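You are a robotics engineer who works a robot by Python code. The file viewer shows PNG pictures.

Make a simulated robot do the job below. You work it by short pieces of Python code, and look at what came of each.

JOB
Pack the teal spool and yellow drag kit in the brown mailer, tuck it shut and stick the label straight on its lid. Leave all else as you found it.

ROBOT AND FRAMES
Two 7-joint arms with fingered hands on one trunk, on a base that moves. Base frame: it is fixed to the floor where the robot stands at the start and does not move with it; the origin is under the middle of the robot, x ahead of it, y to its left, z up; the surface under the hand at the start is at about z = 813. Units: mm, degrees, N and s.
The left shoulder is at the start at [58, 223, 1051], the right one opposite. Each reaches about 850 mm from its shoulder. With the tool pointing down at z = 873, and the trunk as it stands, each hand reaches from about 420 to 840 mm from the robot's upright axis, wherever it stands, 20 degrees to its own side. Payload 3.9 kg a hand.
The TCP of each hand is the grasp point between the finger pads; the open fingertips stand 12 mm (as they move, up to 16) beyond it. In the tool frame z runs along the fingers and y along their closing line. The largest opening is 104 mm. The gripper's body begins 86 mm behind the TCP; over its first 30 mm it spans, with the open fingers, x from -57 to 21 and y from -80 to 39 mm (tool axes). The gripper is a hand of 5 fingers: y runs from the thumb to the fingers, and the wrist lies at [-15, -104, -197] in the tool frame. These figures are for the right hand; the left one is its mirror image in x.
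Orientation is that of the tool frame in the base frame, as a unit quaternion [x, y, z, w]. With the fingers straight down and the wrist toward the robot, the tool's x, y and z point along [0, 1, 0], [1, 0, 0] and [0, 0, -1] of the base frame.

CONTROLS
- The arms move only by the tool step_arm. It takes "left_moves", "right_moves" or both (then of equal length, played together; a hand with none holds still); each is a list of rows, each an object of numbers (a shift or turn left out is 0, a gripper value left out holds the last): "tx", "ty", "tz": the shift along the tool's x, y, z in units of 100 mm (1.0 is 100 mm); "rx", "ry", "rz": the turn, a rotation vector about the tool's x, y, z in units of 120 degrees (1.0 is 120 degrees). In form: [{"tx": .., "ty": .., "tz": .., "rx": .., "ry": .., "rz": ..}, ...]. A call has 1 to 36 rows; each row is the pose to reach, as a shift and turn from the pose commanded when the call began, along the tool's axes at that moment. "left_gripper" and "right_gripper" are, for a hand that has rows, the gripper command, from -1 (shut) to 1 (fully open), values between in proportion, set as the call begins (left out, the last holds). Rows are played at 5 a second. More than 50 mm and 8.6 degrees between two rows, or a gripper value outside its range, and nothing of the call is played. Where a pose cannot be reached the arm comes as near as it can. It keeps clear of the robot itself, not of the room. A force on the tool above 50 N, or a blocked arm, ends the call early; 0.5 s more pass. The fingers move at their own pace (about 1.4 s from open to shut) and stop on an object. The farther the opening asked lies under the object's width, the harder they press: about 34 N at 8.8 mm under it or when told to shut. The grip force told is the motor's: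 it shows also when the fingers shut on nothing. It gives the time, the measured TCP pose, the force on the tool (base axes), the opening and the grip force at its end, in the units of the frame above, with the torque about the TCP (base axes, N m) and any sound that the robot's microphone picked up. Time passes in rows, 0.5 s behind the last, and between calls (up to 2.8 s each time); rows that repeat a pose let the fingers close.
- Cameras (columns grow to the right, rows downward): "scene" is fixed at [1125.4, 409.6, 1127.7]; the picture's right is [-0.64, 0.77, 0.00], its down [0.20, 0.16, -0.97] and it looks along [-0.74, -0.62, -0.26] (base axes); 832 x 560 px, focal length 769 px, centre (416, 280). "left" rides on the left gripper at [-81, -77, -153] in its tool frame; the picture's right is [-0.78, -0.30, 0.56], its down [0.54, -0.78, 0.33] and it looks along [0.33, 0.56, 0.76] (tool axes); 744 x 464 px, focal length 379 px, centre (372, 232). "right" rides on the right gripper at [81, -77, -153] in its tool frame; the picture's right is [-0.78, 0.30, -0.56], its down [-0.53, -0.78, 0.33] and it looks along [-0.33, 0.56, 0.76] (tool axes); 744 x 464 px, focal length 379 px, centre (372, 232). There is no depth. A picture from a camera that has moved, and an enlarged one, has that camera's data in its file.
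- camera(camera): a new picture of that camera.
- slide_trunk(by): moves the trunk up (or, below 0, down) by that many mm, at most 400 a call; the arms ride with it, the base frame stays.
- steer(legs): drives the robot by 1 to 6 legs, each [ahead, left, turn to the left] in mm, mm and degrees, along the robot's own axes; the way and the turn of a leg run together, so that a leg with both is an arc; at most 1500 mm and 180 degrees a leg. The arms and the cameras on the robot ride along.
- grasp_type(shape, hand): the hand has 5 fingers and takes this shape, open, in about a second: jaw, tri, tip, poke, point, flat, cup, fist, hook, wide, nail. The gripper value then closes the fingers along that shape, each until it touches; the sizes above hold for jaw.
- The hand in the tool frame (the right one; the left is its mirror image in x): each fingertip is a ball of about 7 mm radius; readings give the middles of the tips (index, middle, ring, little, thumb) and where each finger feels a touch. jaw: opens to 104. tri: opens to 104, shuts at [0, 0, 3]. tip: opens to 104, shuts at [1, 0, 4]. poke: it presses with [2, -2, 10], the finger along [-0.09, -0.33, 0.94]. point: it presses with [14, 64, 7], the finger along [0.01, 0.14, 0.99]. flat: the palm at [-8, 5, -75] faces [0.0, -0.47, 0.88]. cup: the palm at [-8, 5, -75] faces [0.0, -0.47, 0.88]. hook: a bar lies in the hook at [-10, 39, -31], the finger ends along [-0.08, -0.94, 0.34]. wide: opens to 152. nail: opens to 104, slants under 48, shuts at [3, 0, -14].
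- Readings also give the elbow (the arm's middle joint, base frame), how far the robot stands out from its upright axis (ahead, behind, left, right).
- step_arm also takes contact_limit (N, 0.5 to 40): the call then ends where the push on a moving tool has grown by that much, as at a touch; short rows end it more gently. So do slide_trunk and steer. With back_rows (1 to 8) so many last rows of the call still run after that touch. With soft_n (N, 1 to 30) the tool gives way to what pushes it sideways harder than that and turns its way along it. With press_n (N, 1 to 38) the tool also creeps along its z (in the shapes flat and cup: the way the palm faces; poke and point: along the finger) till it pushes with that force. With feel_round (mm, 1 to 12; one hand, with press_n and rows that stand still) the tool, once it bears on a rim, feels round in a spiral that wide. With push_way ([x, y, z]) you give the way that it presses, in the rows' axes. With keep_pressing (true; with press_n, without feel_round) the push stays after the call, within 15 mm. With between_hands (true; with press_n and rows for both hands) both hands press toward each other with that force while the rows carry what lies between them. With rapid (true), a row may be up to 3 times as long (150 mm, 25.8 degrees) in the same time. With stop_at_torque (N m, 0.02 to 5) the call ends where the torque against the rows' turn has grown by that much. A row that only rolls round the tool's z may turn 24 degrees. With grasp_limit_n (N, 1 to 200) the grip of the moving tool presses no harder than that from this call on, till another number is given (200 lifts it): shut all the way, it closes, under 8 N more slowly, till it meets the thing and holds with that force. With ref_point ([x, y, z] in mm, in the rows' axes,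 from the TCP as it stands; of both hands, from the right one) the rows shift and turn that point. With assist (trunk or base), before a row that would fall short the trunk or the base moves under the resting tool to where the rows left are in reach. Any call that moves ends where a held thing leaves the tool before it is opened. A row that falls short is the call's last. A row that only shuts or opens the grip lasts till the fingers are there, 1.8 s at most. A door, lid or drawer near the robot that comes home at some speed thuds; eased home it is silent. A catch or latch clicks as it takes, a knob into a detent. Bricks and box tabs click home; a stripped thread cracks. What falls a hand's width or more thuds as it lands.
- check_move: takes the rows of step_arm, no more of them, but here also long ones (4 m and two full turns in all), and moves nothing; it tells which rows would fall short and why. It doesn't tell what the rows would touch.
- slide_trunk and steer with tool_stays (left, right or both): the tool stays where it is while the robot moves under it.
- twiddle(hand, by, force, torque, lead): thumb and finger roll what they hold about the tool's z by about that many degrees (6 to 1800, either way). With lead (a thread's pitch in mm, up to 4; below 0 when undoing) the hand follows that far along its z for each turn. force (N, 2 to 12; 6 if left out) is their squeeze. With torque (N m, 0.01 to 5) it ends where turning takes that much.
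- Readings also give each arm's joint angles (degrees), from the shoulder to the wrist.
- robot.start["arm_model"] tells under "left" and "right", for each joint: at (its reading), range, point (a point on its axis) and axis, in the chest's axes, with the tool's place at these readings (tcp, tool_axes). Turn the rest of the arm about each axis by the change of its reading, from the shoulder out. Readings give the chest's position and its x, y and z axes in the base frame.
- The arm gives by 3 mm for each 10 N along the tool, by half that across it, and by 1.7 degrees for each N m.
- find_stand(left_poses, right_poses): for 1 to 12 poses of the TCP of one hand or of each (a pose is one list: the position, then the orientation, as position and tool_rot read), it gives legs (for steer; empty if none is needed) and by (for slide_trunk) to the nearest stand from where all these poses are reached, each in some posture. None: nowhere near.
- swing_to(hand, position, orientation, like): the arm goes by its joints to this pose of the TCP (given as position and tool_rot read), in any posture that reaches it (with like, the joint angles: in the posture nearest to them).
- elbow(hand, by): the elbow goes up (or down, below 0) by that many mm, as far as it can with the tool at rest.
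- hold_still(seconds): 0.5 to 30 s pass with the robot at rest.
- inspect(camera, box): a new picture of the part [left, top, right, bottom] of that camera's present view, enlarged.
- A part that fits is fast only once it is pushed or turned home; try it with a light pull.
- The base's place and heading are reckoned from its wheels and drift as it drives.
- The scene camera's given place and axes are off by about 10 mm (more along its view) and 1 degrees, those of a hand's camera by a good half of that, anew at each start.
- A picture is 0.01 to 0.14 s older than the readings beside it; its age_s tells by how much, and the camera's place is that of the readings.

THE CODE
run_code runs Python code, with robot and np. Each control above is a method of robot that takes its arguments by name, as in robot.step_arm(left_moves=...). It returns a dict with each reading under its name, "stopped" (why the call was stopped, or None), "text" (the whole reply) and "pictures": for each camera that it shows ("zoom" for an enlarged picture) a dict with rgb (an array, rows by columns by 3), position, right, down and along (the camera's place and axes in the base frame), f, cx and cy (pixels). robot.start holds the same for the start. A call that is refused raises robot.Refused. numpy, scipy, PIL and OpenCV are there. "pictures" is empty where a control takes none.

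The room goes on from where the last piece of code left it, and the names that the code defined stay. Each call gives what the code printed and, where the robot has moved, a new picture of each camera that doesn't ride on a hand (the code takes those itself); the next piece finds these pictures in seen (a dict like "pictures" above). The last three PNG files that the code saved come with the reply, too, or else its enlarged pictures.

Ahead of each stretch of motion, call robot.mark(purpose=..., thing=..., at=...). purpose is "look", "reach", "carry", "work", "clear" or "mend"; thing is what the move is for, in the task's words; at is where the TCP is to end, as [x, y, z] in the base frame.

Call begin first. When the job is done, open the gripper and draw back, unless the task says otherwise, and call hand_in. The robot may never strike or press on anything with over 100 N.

Request:
begin()

```text
The code runs in /workdir/runs/start0.
time: 0.0
left_position: [546.0, 113.2, 1010.7]
left_tool_rot: [0.706, 0.708, 0.0, -0.001]
left_force: [0.1, 0.7, -0.6]
left_torque: [0.0, 0.0, -0.03]
left_finger_gap: 103.5
left_gripper_force: 0.1
left_shape: jaw
left_fingertips: [[-6.1, 58.1, 3.0], [11.1, 59.1, 4.2], [27.7, 60.1, 0.7], [42.9, 56.6, -19.2], [-0.1, -58.7, 2.0]]
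left_joint angles: [88.0, 23.1, -43.3, 102.8, 47.6, -115.2, 51.0]
left_elbow: [361.4, 341.3, 1002.9]
right_position: [408.5, -314.5, 1033.4]
right_tool_rot: [0.707, 0.707, 0.0, -0.001]
right_force: [0.2, 0.3, -0.7]
right_torque: [-0.01, 0.01, 0.05]
right_finger_gap: 103.8
right_gripper_force: 0.2
right_shape: jaw
right_fingertips: [[5.8, 58.2, 2.6], [-11.2, 58.8, 5.1], [-28.2, 59.1, 0.1], [-42.7, 57.0, -18.8], [-0.3, -59.4, 1.4]]
right_joint angles: [17.4, 121.0, 14.6, 125.9, 103.2, -60.5, 44.4]
right_elbow: [55.4, -499.4, 1225.2]
trunk travel left (down, up): [-175.0, 216.0]
robot x, y, heading: [1.7, -1.4, 0.1]
stands out: [623.0, 424.0, 413.0, 583.0]
chest position: [19.8, -0.7, 1056.4]
chest axes: [[0.9858, 0.0002, -0.1679], [0.0, 1.0, 0.001], [0.1679, -0.001, 0.9858]]
at 0 s; pictures: scene
```

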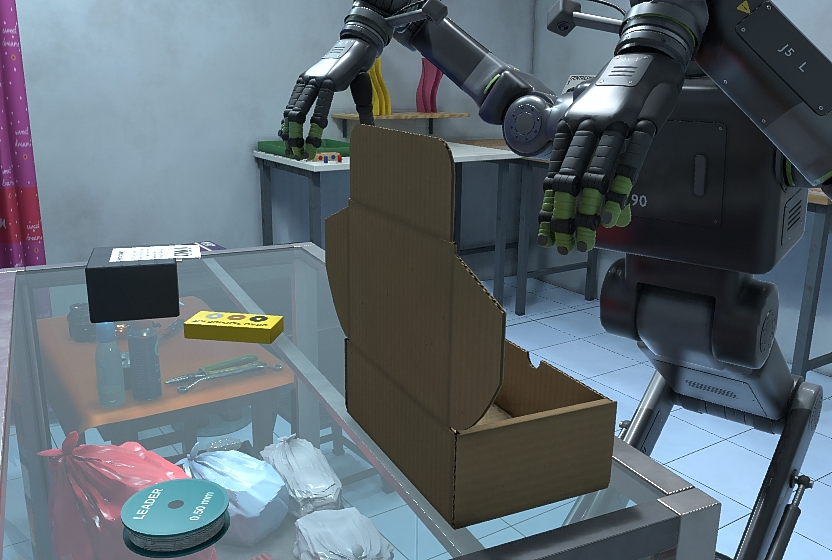

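```python
import numpy as np, json
from PIL import Image
print(robot.start.keys())
print(json.dumps(robot.start['arm_model']))
P={}
for c in ['left','right','scene']:
    r=robot.camera(camera=c)
    P[c]=r['pictures'][c]
    Image.fromarray(P[c]['rgb']).save(f'{c}0.png')
    print(c,{k:v for k,v in P[c].items() if k!='rgb'})
```

```text
dict_keys(['stopped', 'text', 'time', 'left_position', 'left_tool_rot', 'left_force', 'left_torque', 'left_finger_gap', 'left_gripper_force', 'left_shape', 'left_fingertips', 'left_joint angles', 'left_elbow', 'right_position', 'right_tool_rot', 'right_force', 'right_torque', 'right_finger_gap', 'right_gripper_force', 'right_shape', 'right_fingertips', 'right_joint angles', 'right_elbow', 'trunk travel left (down, up)', 'robot x, y, heading', 'stands out', 'chest position', 'chest axes', 'pictures', 'arm_model'])
{"left": {"at": [88.02, 23.13, -43.33, 102.84, 47.61, -115.22, 50.99], "range": [[-66.0, 170.0], [-23.0, 147.0], [-147.0, 147.0], [2.0, 144.0], [-164.0, 164.0], [-115.0, 115.0], [-172.0, 172.0]], "point": [[38.5, 154.6, 0.3], [38.5, 224.1, 0.2], [128.9, 262.7, -2.8], [345.5, 340.2, 4.4], [372.7, 277.1, 75.5], [389.5, 132.8, 221.0], [429.5, 132.7, 183.2]], "axis": [[-0.0002, -1.0, 0.001], [0.0332, 0.001, 0.9994], [-0.9192, -0.3926, 0.031], [0.2626, -0.6696, -0.6947], [-0.0819, 0.7019, -0.7076], [-0.533, -0.6307, -0.564], [-0.727, 0.0004, 0.6866]], "slides": [false, false, false, false, false, false, false], "tcp": [525.5, 117.6, 44.0], "tool_axes": [[-0.0007, 1.0, -0.0014], [0.9859, 0.001, 0.1674], [0.1674, -0.0013, -0.9859]]}, "right": {"at": [17.42, 121.05, 14.65, 125.95, 103.22, -60.47, 44.36], "range": [[-66.0, 170.0], [-23.0, 147.0], [-147.0, 147.0], [2.0, 144.0], [-164.0, 164.0], [-115.0, 115.0], [-172.0, 172.0]], "point":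 [[38.5, -152.5, 0.6], [38.4, -222.0, 0.7], [23.2, -306.1, 49.1], [4.8, -499.8, 172.1], [88.3, -453.3, 196.8], [249.8, -328.1, 220.1], [289.8, -328.2, 182.4]], "axis": [[-0.0002, -1.0, 0.001], [-0.9537, -0.0001, -0.3006], [-0.1552, -0.8562, 0.4928], [-0.4903, 0.4998, 0.714], [0.7854, 0.6085, 0.1133], [0.48, -0.7143, 0.5093], [0.7272, -0.0008, -0.6864]], "slides": [false, false, false, false, false, false, false], "tcp": [385.9, -313.4, 43.2], "tool_axes": [[-0.0001, 1.0, -0.0012], [0.9858, 0.0003, 0.1677], [0.1677, -0.0012, -0.9858]]}}
left {'position': array([ 469.4,   35.4, 1164. ]), 'right': array([-0.2972, -0.7769, -0.5551]), 'down': array([-0.7791,  0.5334, -0.3294]), 'along': array([ 0.5521,  0.3346, -0.7638]), 'f': 379.0, 'cx': 372.0, 'cy': 232.0, 'age_s': 0.031}
right {'position': array([ 331.9, -234.5, 1186.6]), 'right': array([ 0.2982, -0.7763,  0.5554]), 'down': array([-0.7769, -0.5354, -0.3312]), 'along': array([ 0.5544, -0.3327, -0.7628]), 'f': 379.0, 'cx': 372.0, 'cy': 232.0, 'age_s': 0.035}
scene {'position': array([1125.4,  409.6, 1127.7]), 'right': array([-0.6415,  0.7671,  0.    ]), 'down': array([ 0.1966,  0.1644, -0.9666]), 'along': array([-0.7415, -0.6201, -0.2563]), 'f': 769.3, 'cx': 416.0, 'cy': 280.0, 'age_s': 0.032}
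at 0 s; pictures: left0.png, right0.png, scene0.png
```

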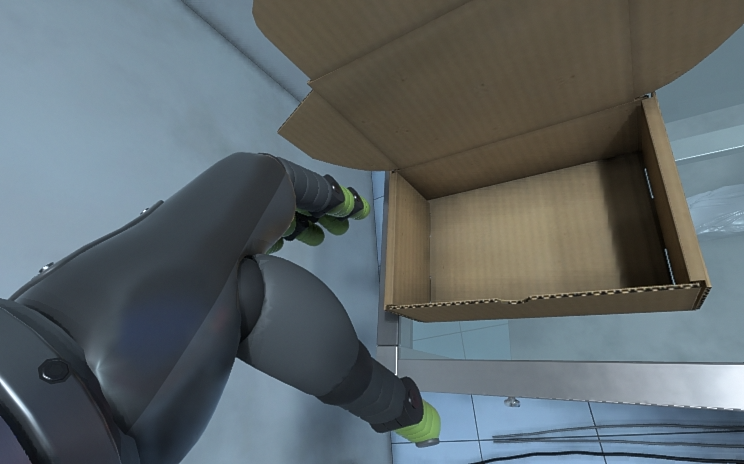

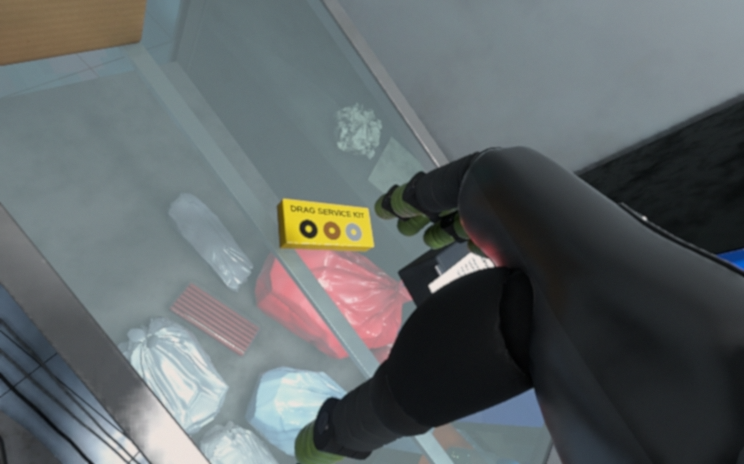

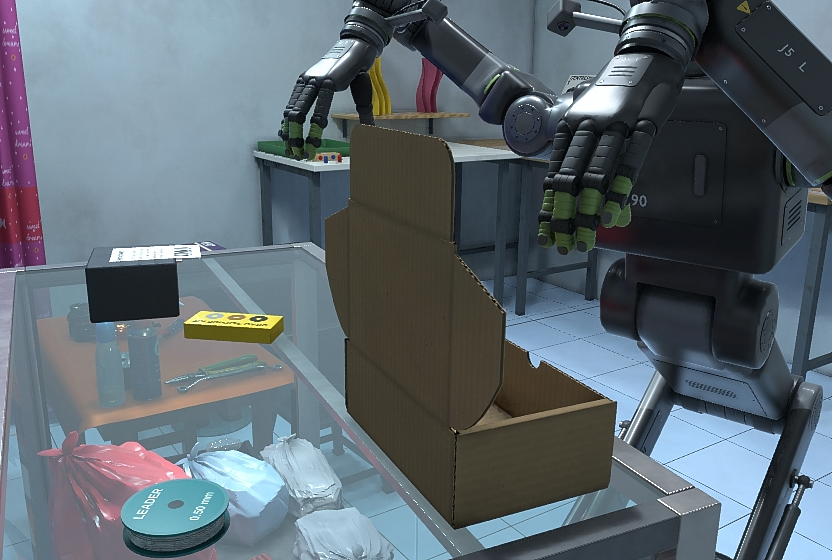

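```python
Z={}
def zoom(cam,box,name):
    r=robot.inspect(camera=cam,box=box)
    z=r['pictures']['zoom']; Z[name]=z
    Image.fromarray(z['rgb']).save(name+'.png')
    print(name,z['rgb'].shape,{k:v for k,v in z.items() if k!='rgb'})
    return z
zoom('scene',[300,100,660,560],'zbox')
zoom('scene',[70,220,310,360],'zlabel')
zoom('left',[370,60,744,340],'zleft')
```

```text
zbox (560, 832, 3) {'position': array([1125.4,  409.6, 1127.7]), 'right': array([-0.6415,  0.7671,  0.    ]), 'down': array([ 0.1966,  0.1644, -0.9666]), 'along': array([-0.7415, -0.6201, -0.2563]), 'f': 936.5, 'cx': 338.1, 'cy': 219.1, 'age_s': 0.032}
zlabel (560, 832, 3) {'position': array([1125.4,  409.6, 1127.7]), 'right': array([-0.6415,  0.7671,  0.    ]), 'down': array([ 0.1966,  0.1644, -0.9666]), 'along': array([-0.7415, -0.6201, -0.2563]), 'f': 2666.9, 'cx': 1199.5, 'cy': 245.3, 'age_s': 0.032}
zleft (464, 744, 3) {'position': array([ 469.4,   35.4, 1164. ]), 'right': array([-0.2972, -0.7769, -0.5551]), 'down': array([-0.7791,  0.5334, -0.3294]), 'along': array([ 0.5521,  0.3346, -0.7638]), 'f': 628.0, 'cx': 127.5, 'cy': 285.0, 'age_s': 0.031}
at 0 s; pictures: zbox.png, zlabel.png, zleft.png
```

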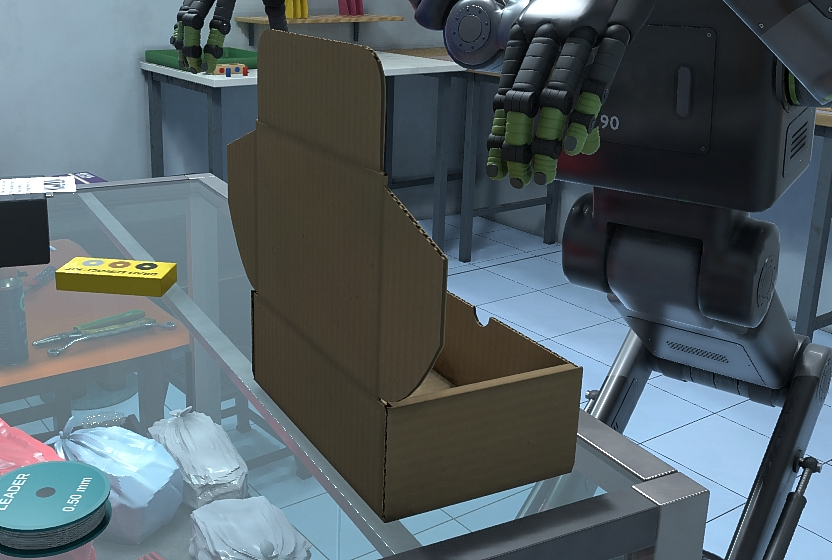

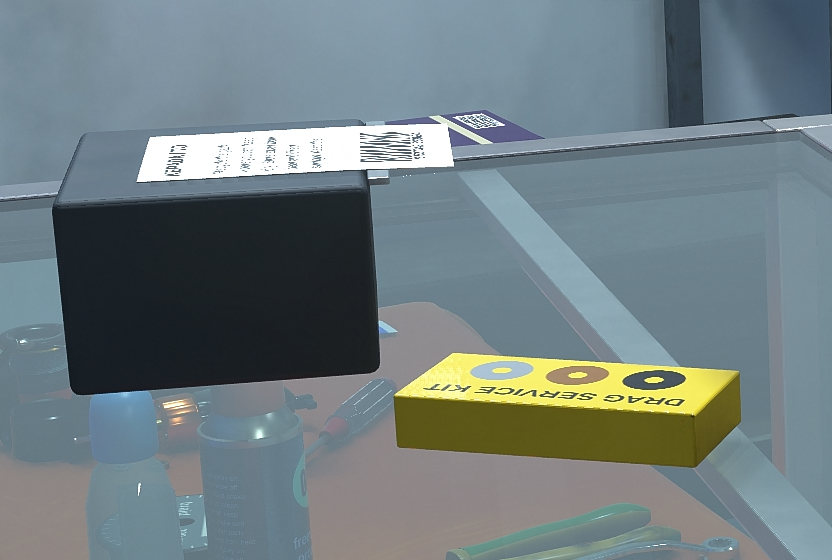

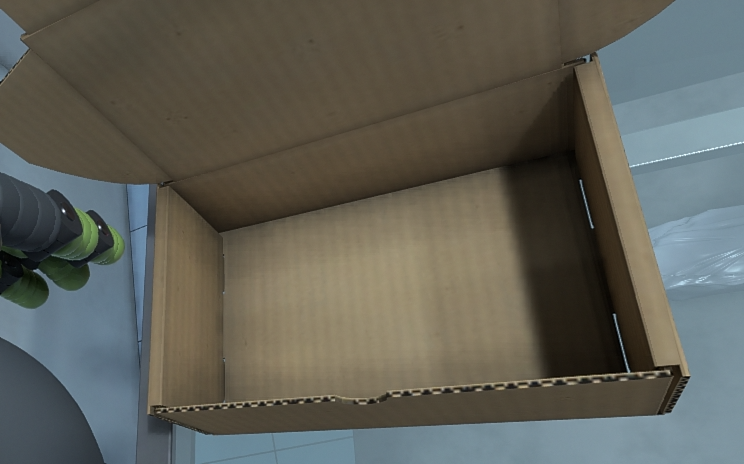

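```python
def ray(p,u,v):
    d=np.array(p['along'])+np.array(p['right'])*(u-p['cx'])/p['f']+np.array(p['down'])*(v-p['cy'])/p['f']
    return np.array(p['position'],float), d/np.linalg.norm(d)
def onz(p,u,v,z):
    o,d=ray(p,u,v); return o+d*(z-o[2])/d[2]
def onplane(p,u,v,p0,n):
    o,d=ray(p,u,v); return o+d*np.dot(np.array(p0)-o,n)/np.dot(d,n)
def proj(p,X):
    d=np.array(X,float)-p['position']; z=d@p['along']
    return np.array([p['cx']+p['f']*(d@p['right'])/z, p['cy']+p['f']*(d@p['down'])/z])
def tri(*obs):
    A=np.zeros((3,3));b=np.zeros(3);L=[]
    for p,u,v in obs:
        o,d=ray(p,u,v);M=np.eye(3)-np.outer(d,d);A+=M;b+=M@o;L.append((o,M))
    X=np.linalg.solve(A,b)
    return X.round(1),[round(float(np.linalg.norm(M@(X-o))),1) for o,M in L]
np.set_printoptions(suppress=True,precision=1)
zoom('scene',[400,300,640,540],'z1')
zoom('scene',[310,110,530,330],'z2')
zoom('left',[230,0,520,200],'z3')
```

```text
z1 (560, 832, 3) {'position': array([1125.4,  409.6, 1127.7]), 'right': array([-0.6,  0.8,  0. ]), 'down': array([ 0.2,  0.2, -1. ]), 'along': array([-0.7, -0.6, -0.3]), 'f': 1795.0, 'cx': 173.3, 'cy': -46.7, 'age_s': 0.032}
z2 (560, 832, 3) {'position': array([1125.4,  409.6, 1127.7]), 'right': array([-0.6,  0.8,  0. ]), 'down': array([ 0.2,  0.2, -1. ]), 'along': array([-0.7, -0.6, -0.3]), 'f': 1958.2, 'cx': 405.8, 'cy': 432.7, 'age_s': 0.032}
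z3 (464, 744, 3) {'position': array([ 469.4,   35.4, 1164. ]), 'right': array([-0.3, -0.8, -0.6]), 'down': array([-0.8,  0.5, -0.3]), 'along': array([ 0.6,  0.3, -0.8]), 'f': 879.3, 'cx': 365.0, 'cy': 538.2, 'age_s': 0.031}
at 0 s; pictures: z1.png, z2.png, z3.png
```

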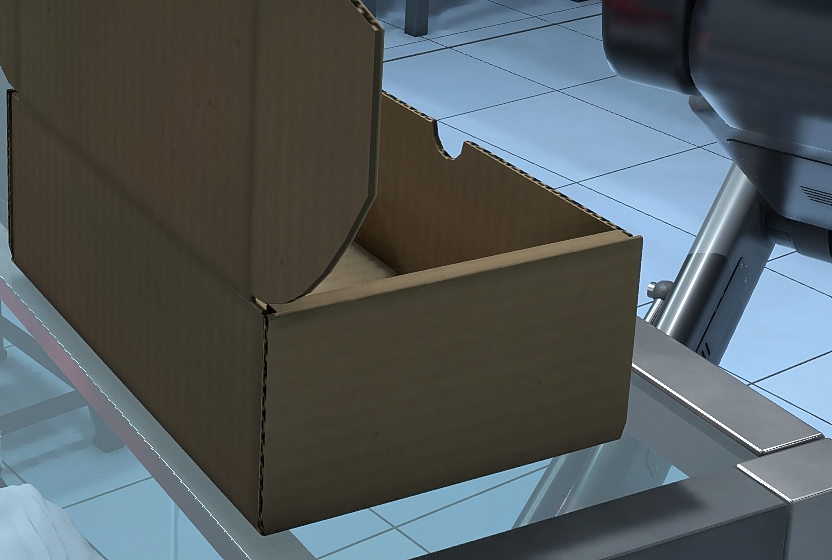

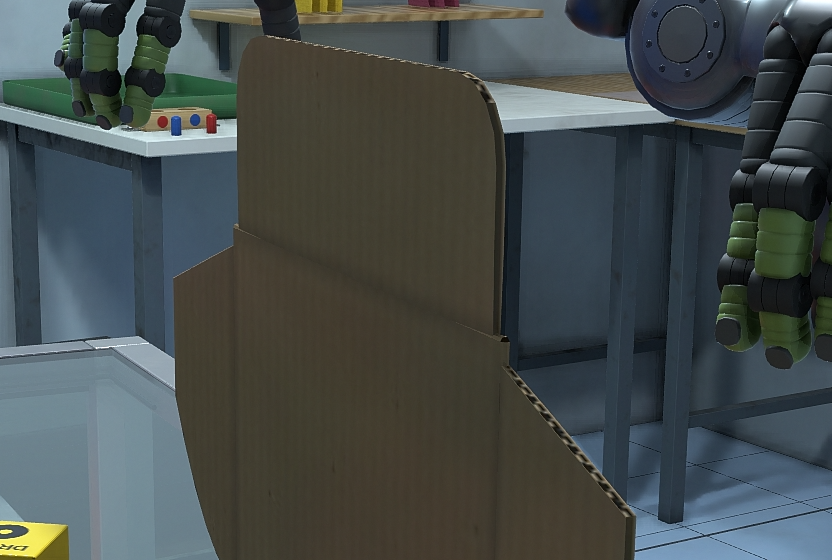

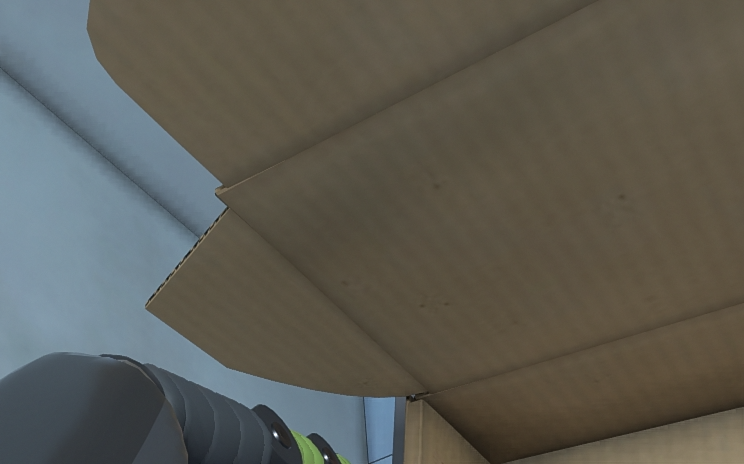

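```python
z1,z2,z3,zl,zb,zlab=Z['z1'],Z['z2'],Z['z3'],Z['zleft'],Z['zbox'],Z['zlabel']
print('bottom BL',onz(z1,262,534,813),'FL',onz(z1,622,437,813),'BR',onz(z1,13,260,813))
print('top BL',tri((z1,267,316),(zl,158,186)))
print('top FL',tri((z1,641,237),(zl,149,413)))
print('top BR',tri((z1,9,91),(zl,597,55)))
print('notch',tri((z1,452,158),(zl,362,402)))
print('lid corner L',tri((z2,506,341),(z3,218,191)))
print('wing L top',tri((z2,631,517),(z3,147,305)))
print('wing L mid',tri((z1,374,197),(z3,227,368)))
print('wing L root',tri((z2,506,369),(z3,228,208)))
print('tuck L',tri((z2,495,110),(z3,89,30)))
for z in (880,885):
  print(z,[onz(zl,*q,z) for q in [(158,186),(149,413),(597,55),(689,378)]])
print('floor', [onz(zl,*q,816) for q in [(221,233),(573,152)]])
print('kit',tri((zlab,395,392),(P['right'],373,247)),tri((zlab,395,392),(P['right'],368,208)),tri((zlab,696,416),(P['right'],283,200)),tri((zlab,740,371),(P['right'],286,243)),tri((zlab,456,353),(P['right'],373,247)))
print('kit bottom',onz(zlab,397,447,813),onz(zlab,695,466,813),onz(zlab,739,422,813))
print('block bottom',onz(zlab,72,394,813),onz(zlab,380,372,813))
print('spool',onz(P['scene'],176,504,835),onz(P['scene'],176,504,830),onz(P['scene'],176,504,840))
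zoom('scene',[100,460,250,560],'zsp')
zoom('right',[260,170,520,330],'zr')
```

```text
bottom BL [732.9 117.  813. ] FL [608.5 175.7 813. ] BR [639.6 -83.6 813. ]
top BL (array([724. , 114.5, 881.4]), [2.9, 2.9])
top FL (array([597. , 173. , 881.7]), [0.8, 0.8])
top BR (array([634.8, -84.6, 883.8]), [3.3, 3.3])
notch (array([553.9,  74.7, 872.1]), [1.6, 1.6])
lid corner L (array([ 716.9,  103.7, 1017.4]), [0.9, 0.9])
wing L top (array([743.6, 161.9, 986.7]), [0.5, 0.5])
wing L mid (array([744.2, 163.3, 940.1]), [1.5, 1.5])
wing L root (array([ 718.5,  105.6, 1010.2]), [1.3, 1.3])
tuck L (array([ 710.4,   94.1, 1077. ]), [1.0, 1.0])
880 [array([723.3, 117.2, 880. ]), array([597.4, 174.6, 880. ]), array([634.5, -83.1, 880. ]), array([506.5, -25.6, 880. ])]
885 [array([718.8, 115.8, 885. ]), array([595.2, 172.2, 885. ]), array([631.6, -81. , 885. ]), array([505.8, -24.5, 885. ])]
floor [array([712.6, 109.6, 816. ]), array([631.4, -70. , 816. ])]
kit (array([ 591.8, -413. ,  817.1]), [10.1, 10.1]) (array([ 620. , -375.6,  834.7]), [5.3, 5.3]) (array([ 562.2, -281.6,  832. ]), [5.6, 5.6]) (array([ 519.8, -307. ,  832.8]), [6.2, 6.2]) (array([ 576.3, -401.6,  833.5]), [5.6, 5.6])
kit bottom [ 615.6 -391.5  813. ] [ 560.3 -293.8  813. ] [ 518.6 -319.   813. ]
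block bottom [ 659.4 -539.2  813. ] [ 568.3 -473.4  813. ]
spool [861.9 -32.1 835. ] [857.4 -39.7 830. ] [866.4 -24.6 840. ]
zsp (560, 832, 3) {'position': array([1125.4,  409.6, 1127.7]), 'right': array([-0.6,  0.8,  0. ]), 'down': array([ 0.2,  0.2, -1. ]), 'along': array([-0.7, -0.6, -0.3]), 'f': 4267.0, 'cx': 1752.7, 'cy': -993.1, 'age_s': 0.032}
zr (464, 744, 3) {'position': array([ 331.9, -234.5, 1186.6]), 'right': array([ 0.3, -0.8,  0.6]), 'down': array([-0.8, -0.5, -0.3]), 'along': array([ 0.6, -0.3, -0.8]), 'f': 1084.5, 'cx': 320.5, 'cy': 180.5, 'age_s': 0.035}
at 0 s; pictures: zsp.png, zr.png
```

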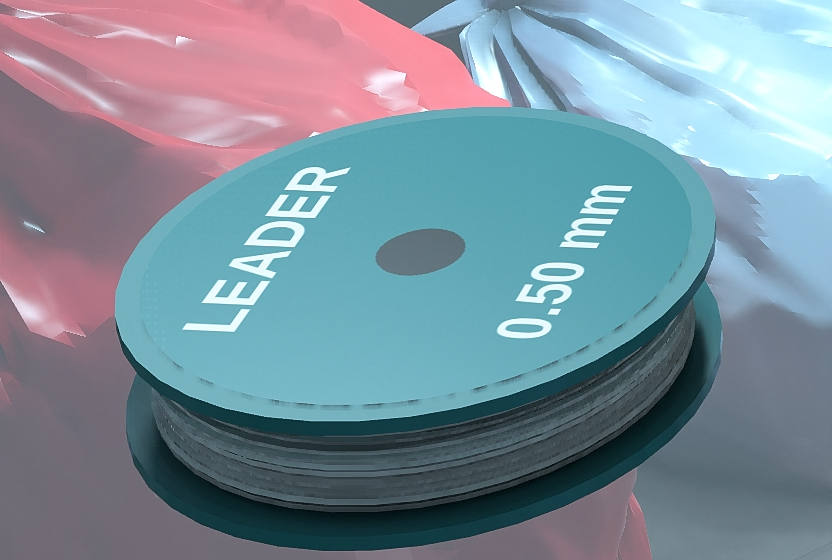

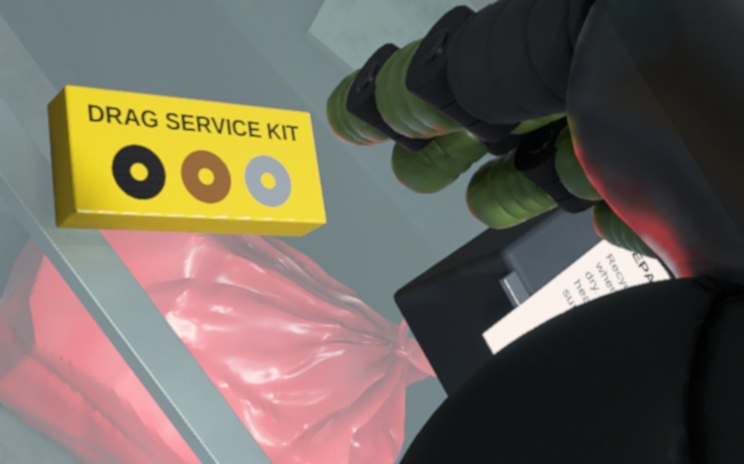

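```python
S=P['scene'];Lp=P['left'];Rp=P['right']
print('table near-left corner',onz(S,720,503,813),onz(S,612,437,813),'far right corner',onz(S,308,243,813),'right edge',onz(S,0,270,813), 'far edge',onz(S,0,420,813),onz(S,15,275,813),'left edge',onz(S,520,560,813))
print('near edge in left cam',onz(Lp,744,410,813),onz(Lp,395,392,813),'inner',onz(Lp,744,365,813),onz(Lp,400,360,813))
print('near edge in right cam',onz(Rp,0,283,813),onz(Rp,150,464,813),'far edge',onz(Rp,322,0,813),onz(Rp,436,165,813))
# spool
zs=Z['zsp']
top=[(115,310),(135,250),(200,190),(300,140),(400,114),(490,107),(600,118),(680,155),(715,215),(700,265),(600,350),(480,402),(330,421),(200,400),(135,360)]
bot=[(127,420),(145,480),(220,530),(340,551),(480,532),(600,480),(690,400),(722,335)]
from scipy.optimize import least_squares
def circ(pts):
    pts=np.array(pts)[:,:2]
    r=least_squares(lambda q:np.linalg.norm(pts-q[:2],axis=1)-q[2],[*pts.mean(0),30]);return r.x,np.abs(r.fun).max()
print('bot',circ([onz(zs,*q,813) for q in bot]))
for z in (828,830,832,834): print(z,circ([onz(zs,*q,z) for q in top]))
# wing outline in lid plane
BL=np.array([724,114.5,881.4]);BR=np.array([634.8,-84.6,883.8])
v=BL-BR;v[2]=0;v/=np.linalg.norm(v);u=np.array([v[1],-v[0],0]);print(u*100,v*100,np.degrees(np.arctan2(u[1],u[0])))
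FL=np.array([597,173,881.7])
def box(X): X=np.array(X)-BL; return np.array([X@u,X@v,X[2]])
for n,X in dict(FL=FL,BR=BR,notch=[553.9,74.7,872.1],lidc=[716.9,103.7,1017.4],wt=[743.6,161.9,986.7],wm=[744.2,163.3,940.1],wr=[718.5,105.6,1010.2],tk=[710.4,94.1,1077],fl1=[712.6,109.6,816],fl2=[631.4,-70,816]).items(): print(n,box(X))
for q in [(415,397),(370,396),(300,386),(227,368),(147,305),(228,208),(218,191),(226,184),(104,66),(88,30)]:
    print(q,box(onplane(z3,*q,BL-2*u,u)))
for q in [(326,219),(327,265),(345,338),(349,205),(349,199),(352,135),(360,124),(440,138),(453,155),(454,240),(457,254),(505,312),(502,385),(465,429)]:
    print('S',q,box(onplane(S,*q,BL-0*u,u)))
```

```text
table near-left corner [575.2 251.6 813. ] [525.4 138.2 813. ] far right corner [ 134.1 -693.9  813. ] right edge [ 612.6 -929.4  813. ] far edge [ 864.1 -322.2  813. ] [ 611.4 -875.6  813. ] left edge [733.8 173.3 813. ]
near edge in left cam [444.1  -7.2 813. ] [546.3 227.5 813. ] inner [466.2 -23.9 813. ] [571.7 210.6 813. ]
near edge in right cam [ 375.3 -135.8  813. ] [ 304.2 -294.   813. ] far edge [ 916.3 -177.   813. ] [ 786.1 -460.4  813. ]
bot (array([859.4, -37.6,  36.7]), np.float64(0.8844961731301879))
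828 (array([856.2, -42.2,  37.6]), np.float64(0.7411760289499583))
830 (array([858. , -39.2,  37.4]), np.float64(0.7362299077484806))
832 (array([859.8, -36.2,  37.1]), np.float64(0.7312837903475824))
834 (array([861.6, -33.2,  36.9]), np.float64(0.7263376695499986))
[ 91.3 -40.9   0. ] [40.9 91.3  0. ] -24.133146537052685
FL [-139.8    1.5    0.3]
BR [  -0.  -218.2    2.4]
notch [-139.  -105.9   -9.3]
lidc [ -2.1 -12.8 136. ]
wt [ -1.5  51.3 105.3]
wm [-1.5 52.8 58.7]
wr [ -1.4 -10.4 128.8]
tk [ -4.1 -24.2 195.6]
fl1 [ -8.4  -9.1 -65.4]
fl2 [  -9.1 -206.2  -65.4]
(415, 397) [-2.  -1.9 -0.7]
(370, 396) [-2.  14.7  9.6]
(300, 386) [-2.  36.4 31.2]
(227, 368) [-2.  54.5 57.7]
(147, 305) [ -2.   51.5 105.4]
(228, 208) [ -2.   -9.4 127.9]
(218, 191) [ -2.  -11.7 135.1]
(226, 184) [ -2.  -15.9 136. ]
(104, 66) [ -2.  -16.6 184.5]
(88, 30) [ -2.  -21.4 193.9]
S (326, 219) [   0.  -272.   111.3]
S (327, 265) [  -0.  -273.1   64.8]
S (345, 338) [   0.  -227.2    2.5]
S (349, 205) [  -0.  -208.5  134.4]
S (349, 199) [   0.  -208.1  139.9]
S (352, 135) [   0.  -197.4  197. ]
S (360, 124) [   0.  -178.5  207.4]
S (440, 138) [ -0.  -34.  205.8]
S (453, 155) [  0.  -15.4 196. ]
S (454, 240) [ -0.  -12.6 139.4]
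S (457, 254) [  0.   -8.1 130.6]
S (505, 312) [ -0.   53.1 106.9]
S (502, 385) [-0.  52.3 58.7]
S (465, 429) [-0.   6.8  8.8]
at 0 s; pictures: none, as the robot has not moved
```

```python
from scipy.spatial.transform import Rotation as Rot, Slerp
AM=robot.start['arm_model']
def fk(hand,q,chest_p,chest_R,full=False):
    m=AM[hand];R=np.eye(3);t=np.zeros(3);pts=[]
    for i in range(7):
        p=np.array(m['point'][i]);a=np.array(m['axis'][i]);a=a/np.linalg.norm(a)
        pts.append(R@p+t)
        Ri=Rot.from_rotvec(a*np.radians(q[i]-m['at'][i])).as_matrix()
        t=R@(p-Ri@p)+t;R=R@Ri
    tcp=chest_R@(R@np.array(m['tcp'])+t)+chest_p
    Rt=chest_R@R@np.array(m['tool_axes']).T
    if full: return tcp,Rt,[chest_R@p+chest_p for p in pts]
    return tcp,Rt
st=robot.start
cp0=np.array(st['chest position']);cR0=np.array(st['chest axes']).T
for h in('left','right'):
    t,R,pts=fk(h,st[h+'_joint angles'],cp0,cR0,True);print(t,np.round(R,2).tolist(),np.array(pts))
print('floor seen by left cam',onz(Lp,600,450,0),onz(Lp,600,463,250),onz(Lp,744,463,250),onz(Lp,400,463,250),'right',onz(Rp,0,463,250),onz(Rp,0,463,0),onz(Rp,20,350,0))
print('bags',onz(Rp,170,370,100),onz(Rp,210,240,50),onz(Rp,215,320,0),onz(Rp,230,450,80))
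def Ryaw(yaw,leanx=0,leany=0):
    y=np.array([np.cos(np.radians(yaw)),np.sin(np.radians(yaw)),0]);z=np.array([0,0,-1.]);x=np.cross(y,z)
    return np.c_[x,y,z]@Rot.from_euler('xy',[leanx,leany],degrees=True).as_matrix()
def pose(p,R): return [float(x) for x in p]+[float(x) for x in Rot.from_matrix(R).as_quat()]
for yaw in (45,66,80):
    print('R',yaw,robot.find_stand(right_poses=[pose([859,-38,826],Ryaw(yaw))])['text'])
for yaw in (-70,-94,-114):
    print('L',yaw,robot.find_stand(left_poses=[pose([859,-38,826],Ryaw(yaw))])['text'])
```

```text
[ 545.4  116.8 1011.6] [[-0.0, 1.0, -0.0], [1.0, 0.0, -0.0], [-0.0, -0.0, -1.0]] [[  57.8  153.9 1050.4]
 [  57.8  223.4 1050.4]
 [ 146.4  262.  1032.2]
 [ 361.2  339.4 1003. ]
 [ 400.   276.3 1068.4]
 [ 441.1  131.9 1209. ]
 [ 474.1  131.9 1165. ]]
[ 407.6 -314.5 1033.6] [[0.0, 1.0, -0.0], [1.0, -0.0, 0.0], [0.0, -0.0, -1.0]] [[  57.9 -153.2 1050.4]
 [  57.8 -222.7 1050.4]
 [  50.9 -306.9 1100.5]
 [  53.5 -500.8 1224.5]
 [ 140.  -454.4 1234.9]
 [ 303.3 -329.4 1230.9]
 [ 336.4 -329.5 1187. ]]
floor seen by left cam [401.7 192.8   0. ] [397.9 170.8 250. ] [339.5 -26.9 250. ] [519.6 582.9 250. ] right [ 200.5 -170.6  250. ] [ 165.4 -153.6    0. ] [362.4 -44.2   0. ]
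bags [ 435.6 -339.4  100. ] [ 795.2 -248.2   50. ] [ 609.7 -384.7    0. ] [ 327.9 -567.8   80. ]
R 45 legs: [[150.0, 75.0, 0.0], [0.0, 0.0, 15.0]]
by: -100.0
R 66 legs: [[150.0, 75.0, 0.0], [0.0, 0.0, 30.0]]
by: -100.0
R 80 legs: [[150.0, 75.0, 0.0], [0.0, 0.0, 30.0]]
by: -100.0
L -70 legs: [[150.0, 75.0, 0.0], [0.0, 0.0, -30.0]]
by: -100.0
L -94 legs: [[150.0, 75.0, 0.0], [0.0, 0.0, -60.0]]
by: -100.0
L -114 legs: [[225.0, 225.0, 0.0], [0.0, 0.0, -60.0]]
by: -100.0
at 0 s; pictures: scene
```

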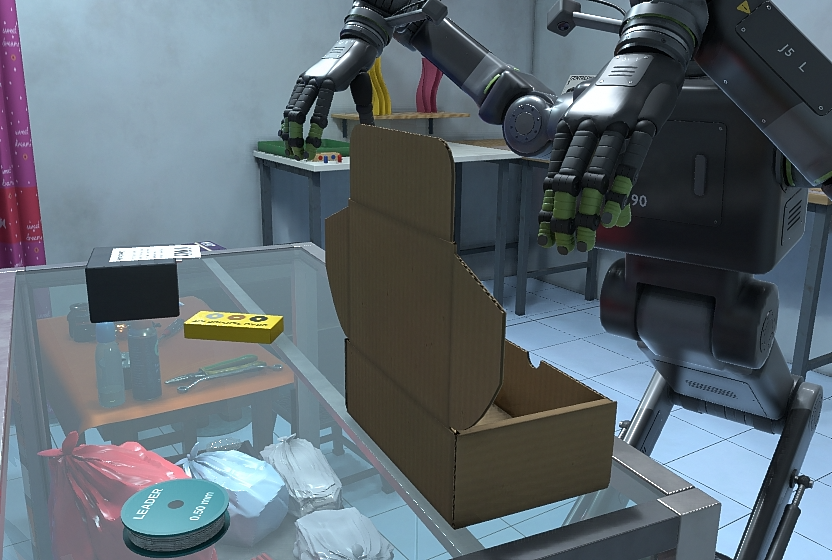

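```python
TH=np.radians(-24.15)
def Rz(a): return Rot.from_euler('z',a).as_matrix()
RT=Rz(TH)
def T2B(p): return RT@np.array(p,float)
def B2T(p): return RT.T@np.array(p,float)
def chest_at(stand,dz=0):  # stand in table frame: u,v,heading deg
    R=RT@Rz(np.radians(stand[2])); o=T2B([stand[0],stand[1],0])
    return o+R@(cp0-np.array([1.7,-1.4,-dz])),R@cR0
def ik(hand,p,R,cp,cR,q0,el=None,wel=0.02,wq=0.003):
    m=AM[hand];lo=np.array(m['range'])[:,0]+1;hi=np.array(m['range'])[:,1]-1
    q0=np.clip(q0,lo+.1,hi-.1)
    def f(q):
        t,Rt,pts=fk(hand,q,cp,cR,True)
        r=[t-p,Rot.from_matrix(R.T@Rt).as_rotvec()*300,(q-q0)*wq]
        if el is not None: r.append((pts[3]-el)*wel)
        return np.concatenate(r)
    s=least_squares(f,q0,bounds=(lo,hi),max_nfev=60)
    t,Rt,pts=fk(hand,s.x,cp,cR,True)
    return s.x,np.linalg.norm(t-p),np.degrees(Rot.from_matrix(R.T@Rt).magnitude()),pts
HB=B2T((BL+BR)/2);print('hinge',HB,'spool',B2T([859.6,-37,822]),'kit',B2T([567,-355,822]))
lidpts=np.array([[HB[0]-2,HB[1]+b,z] for b in np.arange(-161,162,7) for z in np.arange(813,1090,7) if abs(b)<97 or (z<1010-(abs(b)-98)*.37 and z>882+(abs(b)-98)*.7)])
def segd(P_,a,b):
    t=np.clip((P_-a)@(b-a)/((b-a)@(b-a)),0,1);return np.linalg.norm(P_-a-t[:,None]*(b-a),axis=1).min()
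import time
t0=time.time()
for stand in [(100,330,-10),(120,330,-10),(100,380,-15),(120,380,-20),(140,350,-15),(140,400,-20),(150,300,0),(150,330,-10)]:
  cp,cR=chest_at(stand)
  for yaw in (-55,-75):
    R=RT@Ryaw(yaw);p=np.array([859.6,-37,828])
    sh=cp+cR@np.array([38,224,0])
    out=[]
    for el in ([250,300,0],[250,150,250]):
        q,e,er,pts=ik('left',p,R,cp,cR,np.array([70,40,0,50,0,-30,0.]),el=sh+RT@np.array(el),wel=0.01)
        out.append((round(e),round(er),B2T(pts[3]).round().tolist(),round(segd(lidpts,B2T(pts[3]),B2T(pts[5])))))
    print(stand,yaw,'reach',round(np.linalg.norm(pts[5]-sh)),out)
print(time.time()-t0)
```

```text
hinge [613.8 291.6 882.6] spool [799.5 317.9 822. ] kit [662.6 -92.  822. ]
(100, 330, -10) -55 reach 573 [(0, 0, [517.0, 603.0, 1037.0], 75), (0, 0, [517.0, 599.0, 1068.0], 82)]
(100, 330, -10) -75 reach 605 [(0, 0, [521.0, 568.0, 1035.0], 76), (0, 0, [521.0, 564.0, 1065.0], 85)]
(120, 330, -10) -55 reach 554 [(0, 0, [533.0, 621.0, 1038.0], 84), (0, 0, [533.0, 616.0, 1076.0], 91)]
(120, 330, -10) -75 reach 586 [(0, 0, [538.0, 595.0, 1032.0], 89), (0, 0, [538.0, 594.0, 1051.0], 95)]
(100, 380, -15) -55 reach 567 [(0, 0, [537.0, 626.0, 1037.0], 86), (0, 0, [538.0, 623.0, 1064.0], 91)]
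(100, 380, -15) -75 reach 597 [(0, 0, [540.0, 598.0, 1036.0], 92), (0, 0, [540.0, 597.0, 1055.0], 97)]
(120, 380, -20) -55 reach 528 [(0, 0, [568.0, 653.0, 1036.0], 99), (0, 0, [568.0, 652.0, 1045.0], 101)]
(120, 380, -20) -75 reach 559 [(0, 0, [571.0, 636.0, 1033.0], 112), (0, 0, [572.0, 633.0, 1062.0], 118)]
(140, 350, -15) -55 reach 520 [(0, 0, [565.0, 651.0, 1038.0], 99), (0, 0, [566.0, 646.0, 1078.0], 105)]
(140, 350, -15) -75 reach 551 [(0, 0, [570.0, 634.0, 1037.0], 112), (0, 0, [571.0, 631.0, 1067.0], 119)]
(140, 400, -20) -55 reach 516 [(0, 0, [588.0, 667.0, 1029.0], 106), (0, 0, [589.0, 667.0, 1042.0], 109)]
(140, 400, -20) -75 reach 545 [(0, 0, [591.0, 654.0, 1033.0], 124), (0, 0, [592.0, 651.0, 1068.0], 130)]
(150, 300, 0) -55 reach 558 [(0, 0, [523.0, 610.0, 1038.0], 79), (0, 0, [521.0, 584.0, 1121.0], 96)]
(150, 300, 0) -75 reach 591 [(0, 0, [529.0, 582.0, 1036.0], 83), (0, 0, [528.0, 558.0, 1105.0], 100)]
(150, 330, -10) -55 reach 525 [(0, 0, [556.0, 643.0, 1038.0], 95), (0, 0, [557.0, 640.0, 1070.0], 101)]
(150, 330, -10) -75 reach 557 [(0, 0, [561.0, 625.0, 1035.0], 107), (0, 0, [562.0, 624.0, 1052.0], 111)]
10.046453714370728
at 0 s; pictures: none, as the robot has not moved
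```

```python
zoom('left',[380,330,744,464],'zf1')
zoom('right',[0,240,300,464],'zf2')
for q in [(495,439),(744,430),(470,463),(600,449),(744,455)]: print(q,B2T(onz(Lp,*q,0)))
for q in [(0,320),(0,350),(0,385),(0,400),(60,463),(110,463),(0,463)]: print(q,B2T(onz(Rp,*q,0)))
```

```text
zf1 (464, 744, 3) {'position': array([ 469.4,   35.4, 1164. ]), 'right': array([-0.3, -0.8, -0.6]), 'down': array([-0.8,  0.5, -0.3]), 'along': array([ 0.6,  0.3, -0.8]), 'f': 774.6, 'cx': -16.4, 'cy': -10.2, 'age_s': 0.031}
zf2 (464, 744, 3) {'position': array([ 331.9, -234.5, 1186.6]), 'right': array([ 0.3, -0.8,  0.6]), 'down': array([-0.8, -0.5, -0.3]), 'along': array([ 0.6, -0.3, -0.8]), 'f': 785.1, 'cx': 770.6, 'cy': -16.6, 'age_s': 0.035}
(495, 439) [283.9 590.4  -0. ]
(744, 430) [356.7  70.1   0. ]
(470, 463) [217.  664.3   0. ]
(600, 449) [289.8 339.9   0. ]
(744, 455) [310.   80.9   0. ]
(0, 320) [355.5 188.7   0. ]
(0, 350) [323.7 130.1   0. ]
(0, 385) [288.   64.4   0. ]
(0, 400) [273.2  37.1   0. ]
(60, 463) [ 280.3 -149.6    0. ]
(110, 463) [ 342.3 -221.5    0. ]
(0, 463) [213.8 -72.5   0. ]
at 0 s; pictures: zf1.png, zf2.png
```

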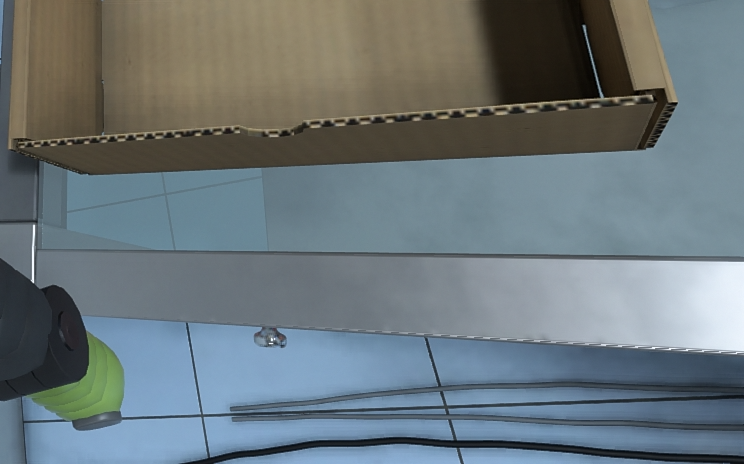

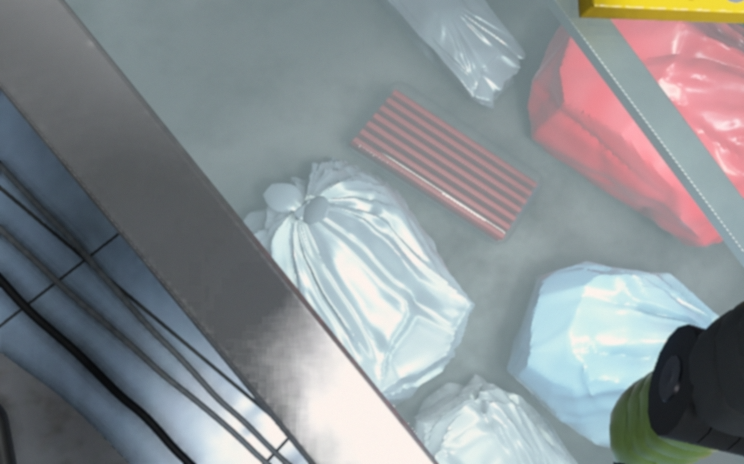

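```python
z=zoom('right',[0,380,130,464],'zf3')
im=np.clip((z['rgb']/255.)**0.6*255,0,255).astype('uint8');Image.fromarray(im).save('zf3.png')
zoom('scene',[590,330,832,560],'zf4')
for zz in (0,150,250,350,450):
  print(zz,[onz(Rp,*q,zz).round() for q in [(0,410),(30,435),(57,463)]])
for zz in (780,700,600,500): print('knob',B2T(onz(Lp,512,402,zz)))
```

```text
zf3 (464, 744, 3) {'position': array([ 331.9, -234.5, 1186.6]), 'right': array([ 0.3, -0.8,  0.6]), 'down': array([-0.8, -0.5, -0.3]), 'along': array([ 0.6, -0.3, -0.8]), 'f': 2093.5, 'cx': 2054.9, 'cy': -817.5, 'age_s': 0.035}
zf4 (560, 832, 3) {'position': array([1125.4,  409.6, 1127.7]), 'right': array([-0.6,  0.8,  0. ]), 'down': array([ 0.2,  0.2, -1. ]), 'along': array([-0.7, -0.6, -0.3]), 'f': 1873.1, 'cx': -180.9, 'cy': -121.7, 'age_s': 0.032}
0 [array([248., -90.,   0.]), array([ 224., -168.,    0.]), array([ 193., -246.,    0.])]
150 [array([ 259., -109.,  150.]), array([ 238., -176.,  150.]), array([ 211., -245.,  150.])]
250 [array([ 266., -121.,  250.]), array([ 247., -182.,  250.]), array([ 222., -244.,  250.])]
350 [array([ 273., -133.,  350.]), array([ 256., -187.,  350.]), array([ 234., -243.,  350.])]
450 [array([ 280., -145.,  450.]), array([ 265., -193.,  450.]), array([ 246., -242.,  450.])]
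knob [402.6 327.4 780. ]
knob [400.3 348.9 700. ]
knob [397.3 375.8 600. ]
knob [394.4 402.6 500. ]
at 0 s; pictures: zf3.png, zf4.png
```

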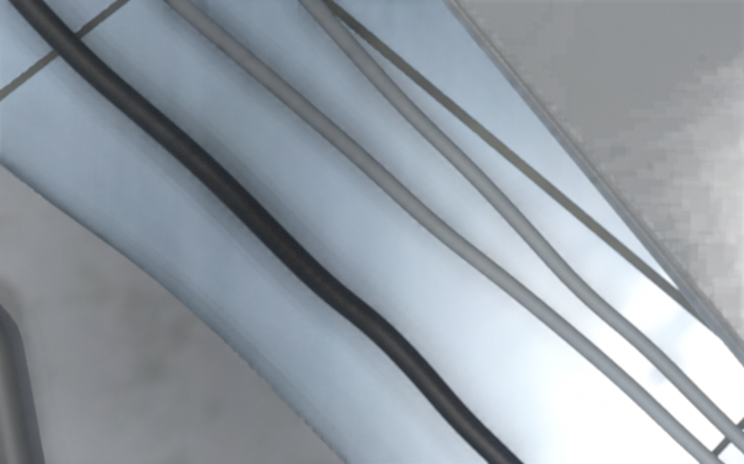

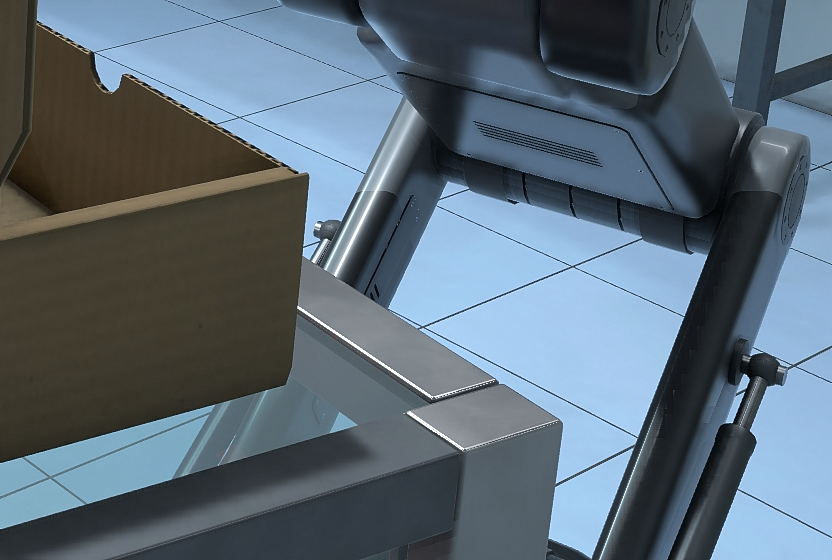

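```python
from scipy.interpolate import CubicSpline, PchipInterpolator
from scipy.spatial.transform import RotationSpline
LAST=dict(robot.start)
def meas(h,r=None):
    r=r or LAST; return np.array(r[h+'_position'],float),Rot.from_quat(r[h+'_tool_rot']).as_matrix()
CMD={h:meas(h) for h in('left','right')}
def sync(*hs):
    for h in hs or ('left','right'): CMD[h]=meas(h)
def torows(h,poses):
    p0,R0=CMD[h];rows=[]
    for p,R in poses:
        t=R0.T@(np.array(p)-p0)/100;r=np.degrees(Rot.from_matrix(R0.T@R).as_rotvec())/120
        rows.append(dict(zip(['tx','ty','tz','rx','ry','rz'],[round(float(x),5) for x in (*t,*r)])))
    return rows
def dense(h,wps,start=None):
    W=[start or CMD[h]]+[(np.array(p,float),R) for p,R in wps]
    d=[max(np.linalg.norm(b[0]-a[0]),np.degrees(Rot.from_matrix(a[1].T@b[1]).magnitude())*3,1e-3) for a,b in zip(W,W[1:])]
    s=np.r_[0,np.cumsum(d)];ss=np.linspace(0,s[-1],400)
    pos=PchipInterpolator(s,np.array([w[0] for w in W]))(ss)
    rv=np.array([Rot.from_matrix(W[0][1].T@w[1]).as_rotvec() for w in W])
    rot=Rot.from_matrix(W[0][1])*Rot.from_rotvec(PchipInterpolator(s,rv)(ss))
    return pos,rot
def sample(pos,rot,v=40,w=7,n=None):
    dp=np.linalg.norm(np.diff(pos,axis=0),axis=1)/v;dr=np.degrees((rot[:-1].inv()*rot[1:]).magnitude())/w
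    c=np.r_[0,np.cumsum(np.maximum(np.maximum(dp,dr),1e-9))]
    if n is None: n=int(np.ceil(c[-1]+1.5))
    k=np.minimum(np.minimum(np.arange(n)+.9,n-np.arange(n)-.2),2.0);k=np.cumsum(k)/k.sum()*c[-1]
    idx=np.interp(k,c,np.arange(len(c)));out=[]
    for i in idx:
        a=min(int(i),len(c)-2);f=i-a
        out.append((pos[a]*(1-f)+pos[a+1]*f,(rot[a]*Rot.from_rotvec((rot[a].inv()*rot[a+1]).as_rotvec()*f)).as_matrix()))
    return out
def plan(left=None,right=None,v=40,w=7,n=None):
    D={h:dense(h,wp) for h,wp in(('left',left),('right',right)) if wp}
    n=n or max(len(sample(*d,v,w)) for d in D.values())
    return {h:sample(*d,v,w,n) for h,d in D.items()}
def check(pl):
    r=robot.check_move(**{h+'_moves':torows(h,ps) for h,ps in pl.items()});print(len(next(iter(pl.values()))),'rows:',r['text']);return r
def show(r,hs=('left','right')):
    print('t',r['time'],'stopped:',r['stopped'])
    for h in hs:
        p,R=meas(h,r);print(' ',h,'B',p,'T',B2T(p),'err',p-CMD[h][0],round(np.degrees(Rot.from_matrix(R.T@CMD[h][1]).magnitude()),1),'F(T)',B2T(r[h+'_force']),'gap',r[h+'_finger_gap'],'gf',r[h+'_gripper_force'],'\n    q',r[h+'_joint angles'],'elbT',B2T(r[h+'_elbow']))
    for l in r['text'].split('\n'):
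        if any(k in l.lower() for k in('sound','touch','short','heard','note','mean','click','slip')): print('  >',l)
def go(pl,**kw):
    global LAST
    r=robot.step_arm(**{h+'_moves':torows(h,ps) for h,ps in pl.items()},**kw);LAST=r
    for h,ps in pl.items(): CMD[h]=ps[-1] if not r['stopped'] else meas(h,r)
    show(r,list(pl));return r
def gv(mm): return float(np.clip(-1+2*mm/104,-1,1))
PIC={}
def snap(cam,name):
    p=robot.camera(camera=cam)['pictures'][cam];PIC[name]=p;Image.fromarray(p['rgb']).save(name+'.png');return p
zr=Z['zr']
kc=np.array([onz(zr,*q,832) for q in[(66,85),(310,112),(326,223),(74,213)]]);print(kc,kc.mean(0),np.linalg.norm(kc-np.roll(kc,1,0),axis=1))
d=kc[1]-kc[0]+kc[2]-kc[3];print('yaw',np.degrees(np.arctan2(d[1],d[0]))+90)
KIT=kc.mean(0)
pl=plan(left=[([540,230,1045],Ryaw(-15)),([560,330,1060],Ryaw(-37))],right=[([KIT[0]-15,KIT[1]+3,950],Ryaw(27)),([KIT[0],KIT[1],890],Ryaw(29.5))])
check(pl)
```

```text
[[ 558.8 -276.9  832. ]
 [ 616.9 -372.8  832. ]
 [ 573.  -398.6  832. ]
 [ 514.7 -302.5  832. ]] [ 565.8 -337.7  832. ] [ 51.  112.1  51.  112.4]
yaw 31.233925253227348
8 rows: every row is in reach
left fingertips at the last pose, as now bent (base frame): [[602.0, 294.0, 1058.0], [614.0, 307.0, 1057.0], [625.0, 319.0, 1061.0], [631.0, 333.0, 1080.0], [513.0, 369.0, 1059.0]]
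right fingertips at the last pose, as now bent (base frame): [[613.0, -304.0, 888.0], [622.0, -318.0, 887.0], [630.0, -333.0, 891.0], [636.0, -347.0, 910.0], [514.0, -367.0, 889.0]]
at 0 s; pictures: scene
```

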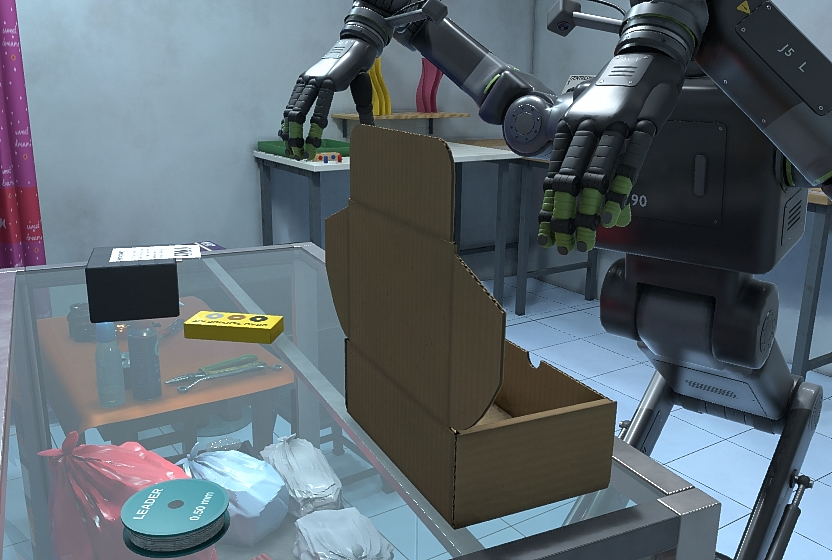

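```python
pl=plan(left=[([542,230,1045],Ryaw(-17)),([560,330,1060],Ryaw(-37))],right=[([KIT[0]-25,KIT[1]+2,965],Ryaw(24)),([KIT[0],KIT[1]-3,895],Ryaw(31))],v=35)
robot.mark(purpose='reach',thing='yellow drag kit',at=[566,-341,830])
r=go(pl,right_gripper=gv(74))
print(r['text'])
snap('right','r1');snap('left','l1')
```

```text
t 3.0 stopped: None
  left B [ 560.4  334.4 1060.8] T [ 374.5  534.4 1060.8] err [0.4 4.4 0.8] 0.2 F(T) [-1.1  0.3 -0.3] gap 103.5 gf 0.1 
    q [94.9, 50.9, -39.4, 79.6, 84.5, -99.0, -11.5] elbT [  57.   544.  1047.9]
  right B [ 564.  -341.6  897.5] T [654.4 -81.  897.5] err [-1.8 -0.9  2.5] 0.3 F(T) [-0.5 -0.2 -0.2] gap 73.9 gf 0.0 
    q [-35.9, 121.8, 35.3, 93.2, 120.3, -38.9, -14.8] elbT [ 383.1 -370.3 1169.2]
time: 3.0
left_position: [560.4, 334.4, 1060.8]
left_tool_rot: [0.895, 0.446, 0.002, 0.0]
left_force: [-0.9, 0.7, -0.3]
left_torque: [0.0, 0.03, 0.03]
left_finger_gap: 103.5
left_gripper_force: 0.1
left_shape: jaw
left_fingertips: [[-6.1, 58.1, 3.0], [11.1, 59.1, 4.2], [27.7, 60.1, 0.7], [42.9, 56.6, -19.2], [-0.1, -58.7, 2.0]]
left_joint angles: [94.9, 50.9, -39.4, 79.6, 84.5, -99.0, -11.5]
left_elbow: [274.6, 473.1, 1047.9]
right_position: [564.0, -341.6, 897.5]
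right_tool_rot: [0.493, 0.87, -0.002, 0.001]
right_force: [-0.5, 0.0, -0.2]
right_torque: [0.02, 0.03, -0.02]
right_finger_gap: 73.9
right_gripper_force: 0.0
right_shape: jaw
right_fingertips: [[6.5, 44.1, 4.2], [-10.7, 43.5, 3.3], [-27.5, 44.8, -0.4], [-42.1, 46.7, -14.6], [-0.7, -45.2, 2.9]]
right_joint angles: [-35.9, 121.8, 35.3, 93.2, 120.3, -38.9, -14.8]
right_elbow: [198.1, -494.6, 1169.2]
left joints allow a turn about the tool's z of: [50.0, -160.0]
right joints allow a turn about the tool's z of: [140.0, -90.0]
trunk travel left (down, up): [-175.0, 216.0]
robot x, y, heading: [1.7, -1.4, 0.1]
stands out: [643.0, 423.0, 545.0, 571.0]
chest position: [19.8, -0.6, 1057.7]
chest axes: [[0.9859, 0.0, -0.1676], [0.0, 1.0, 0.0001], [0.1676, -0.0001, 0.9859]]
at 3 s; pictures: scene, r1.png, l1.png
```

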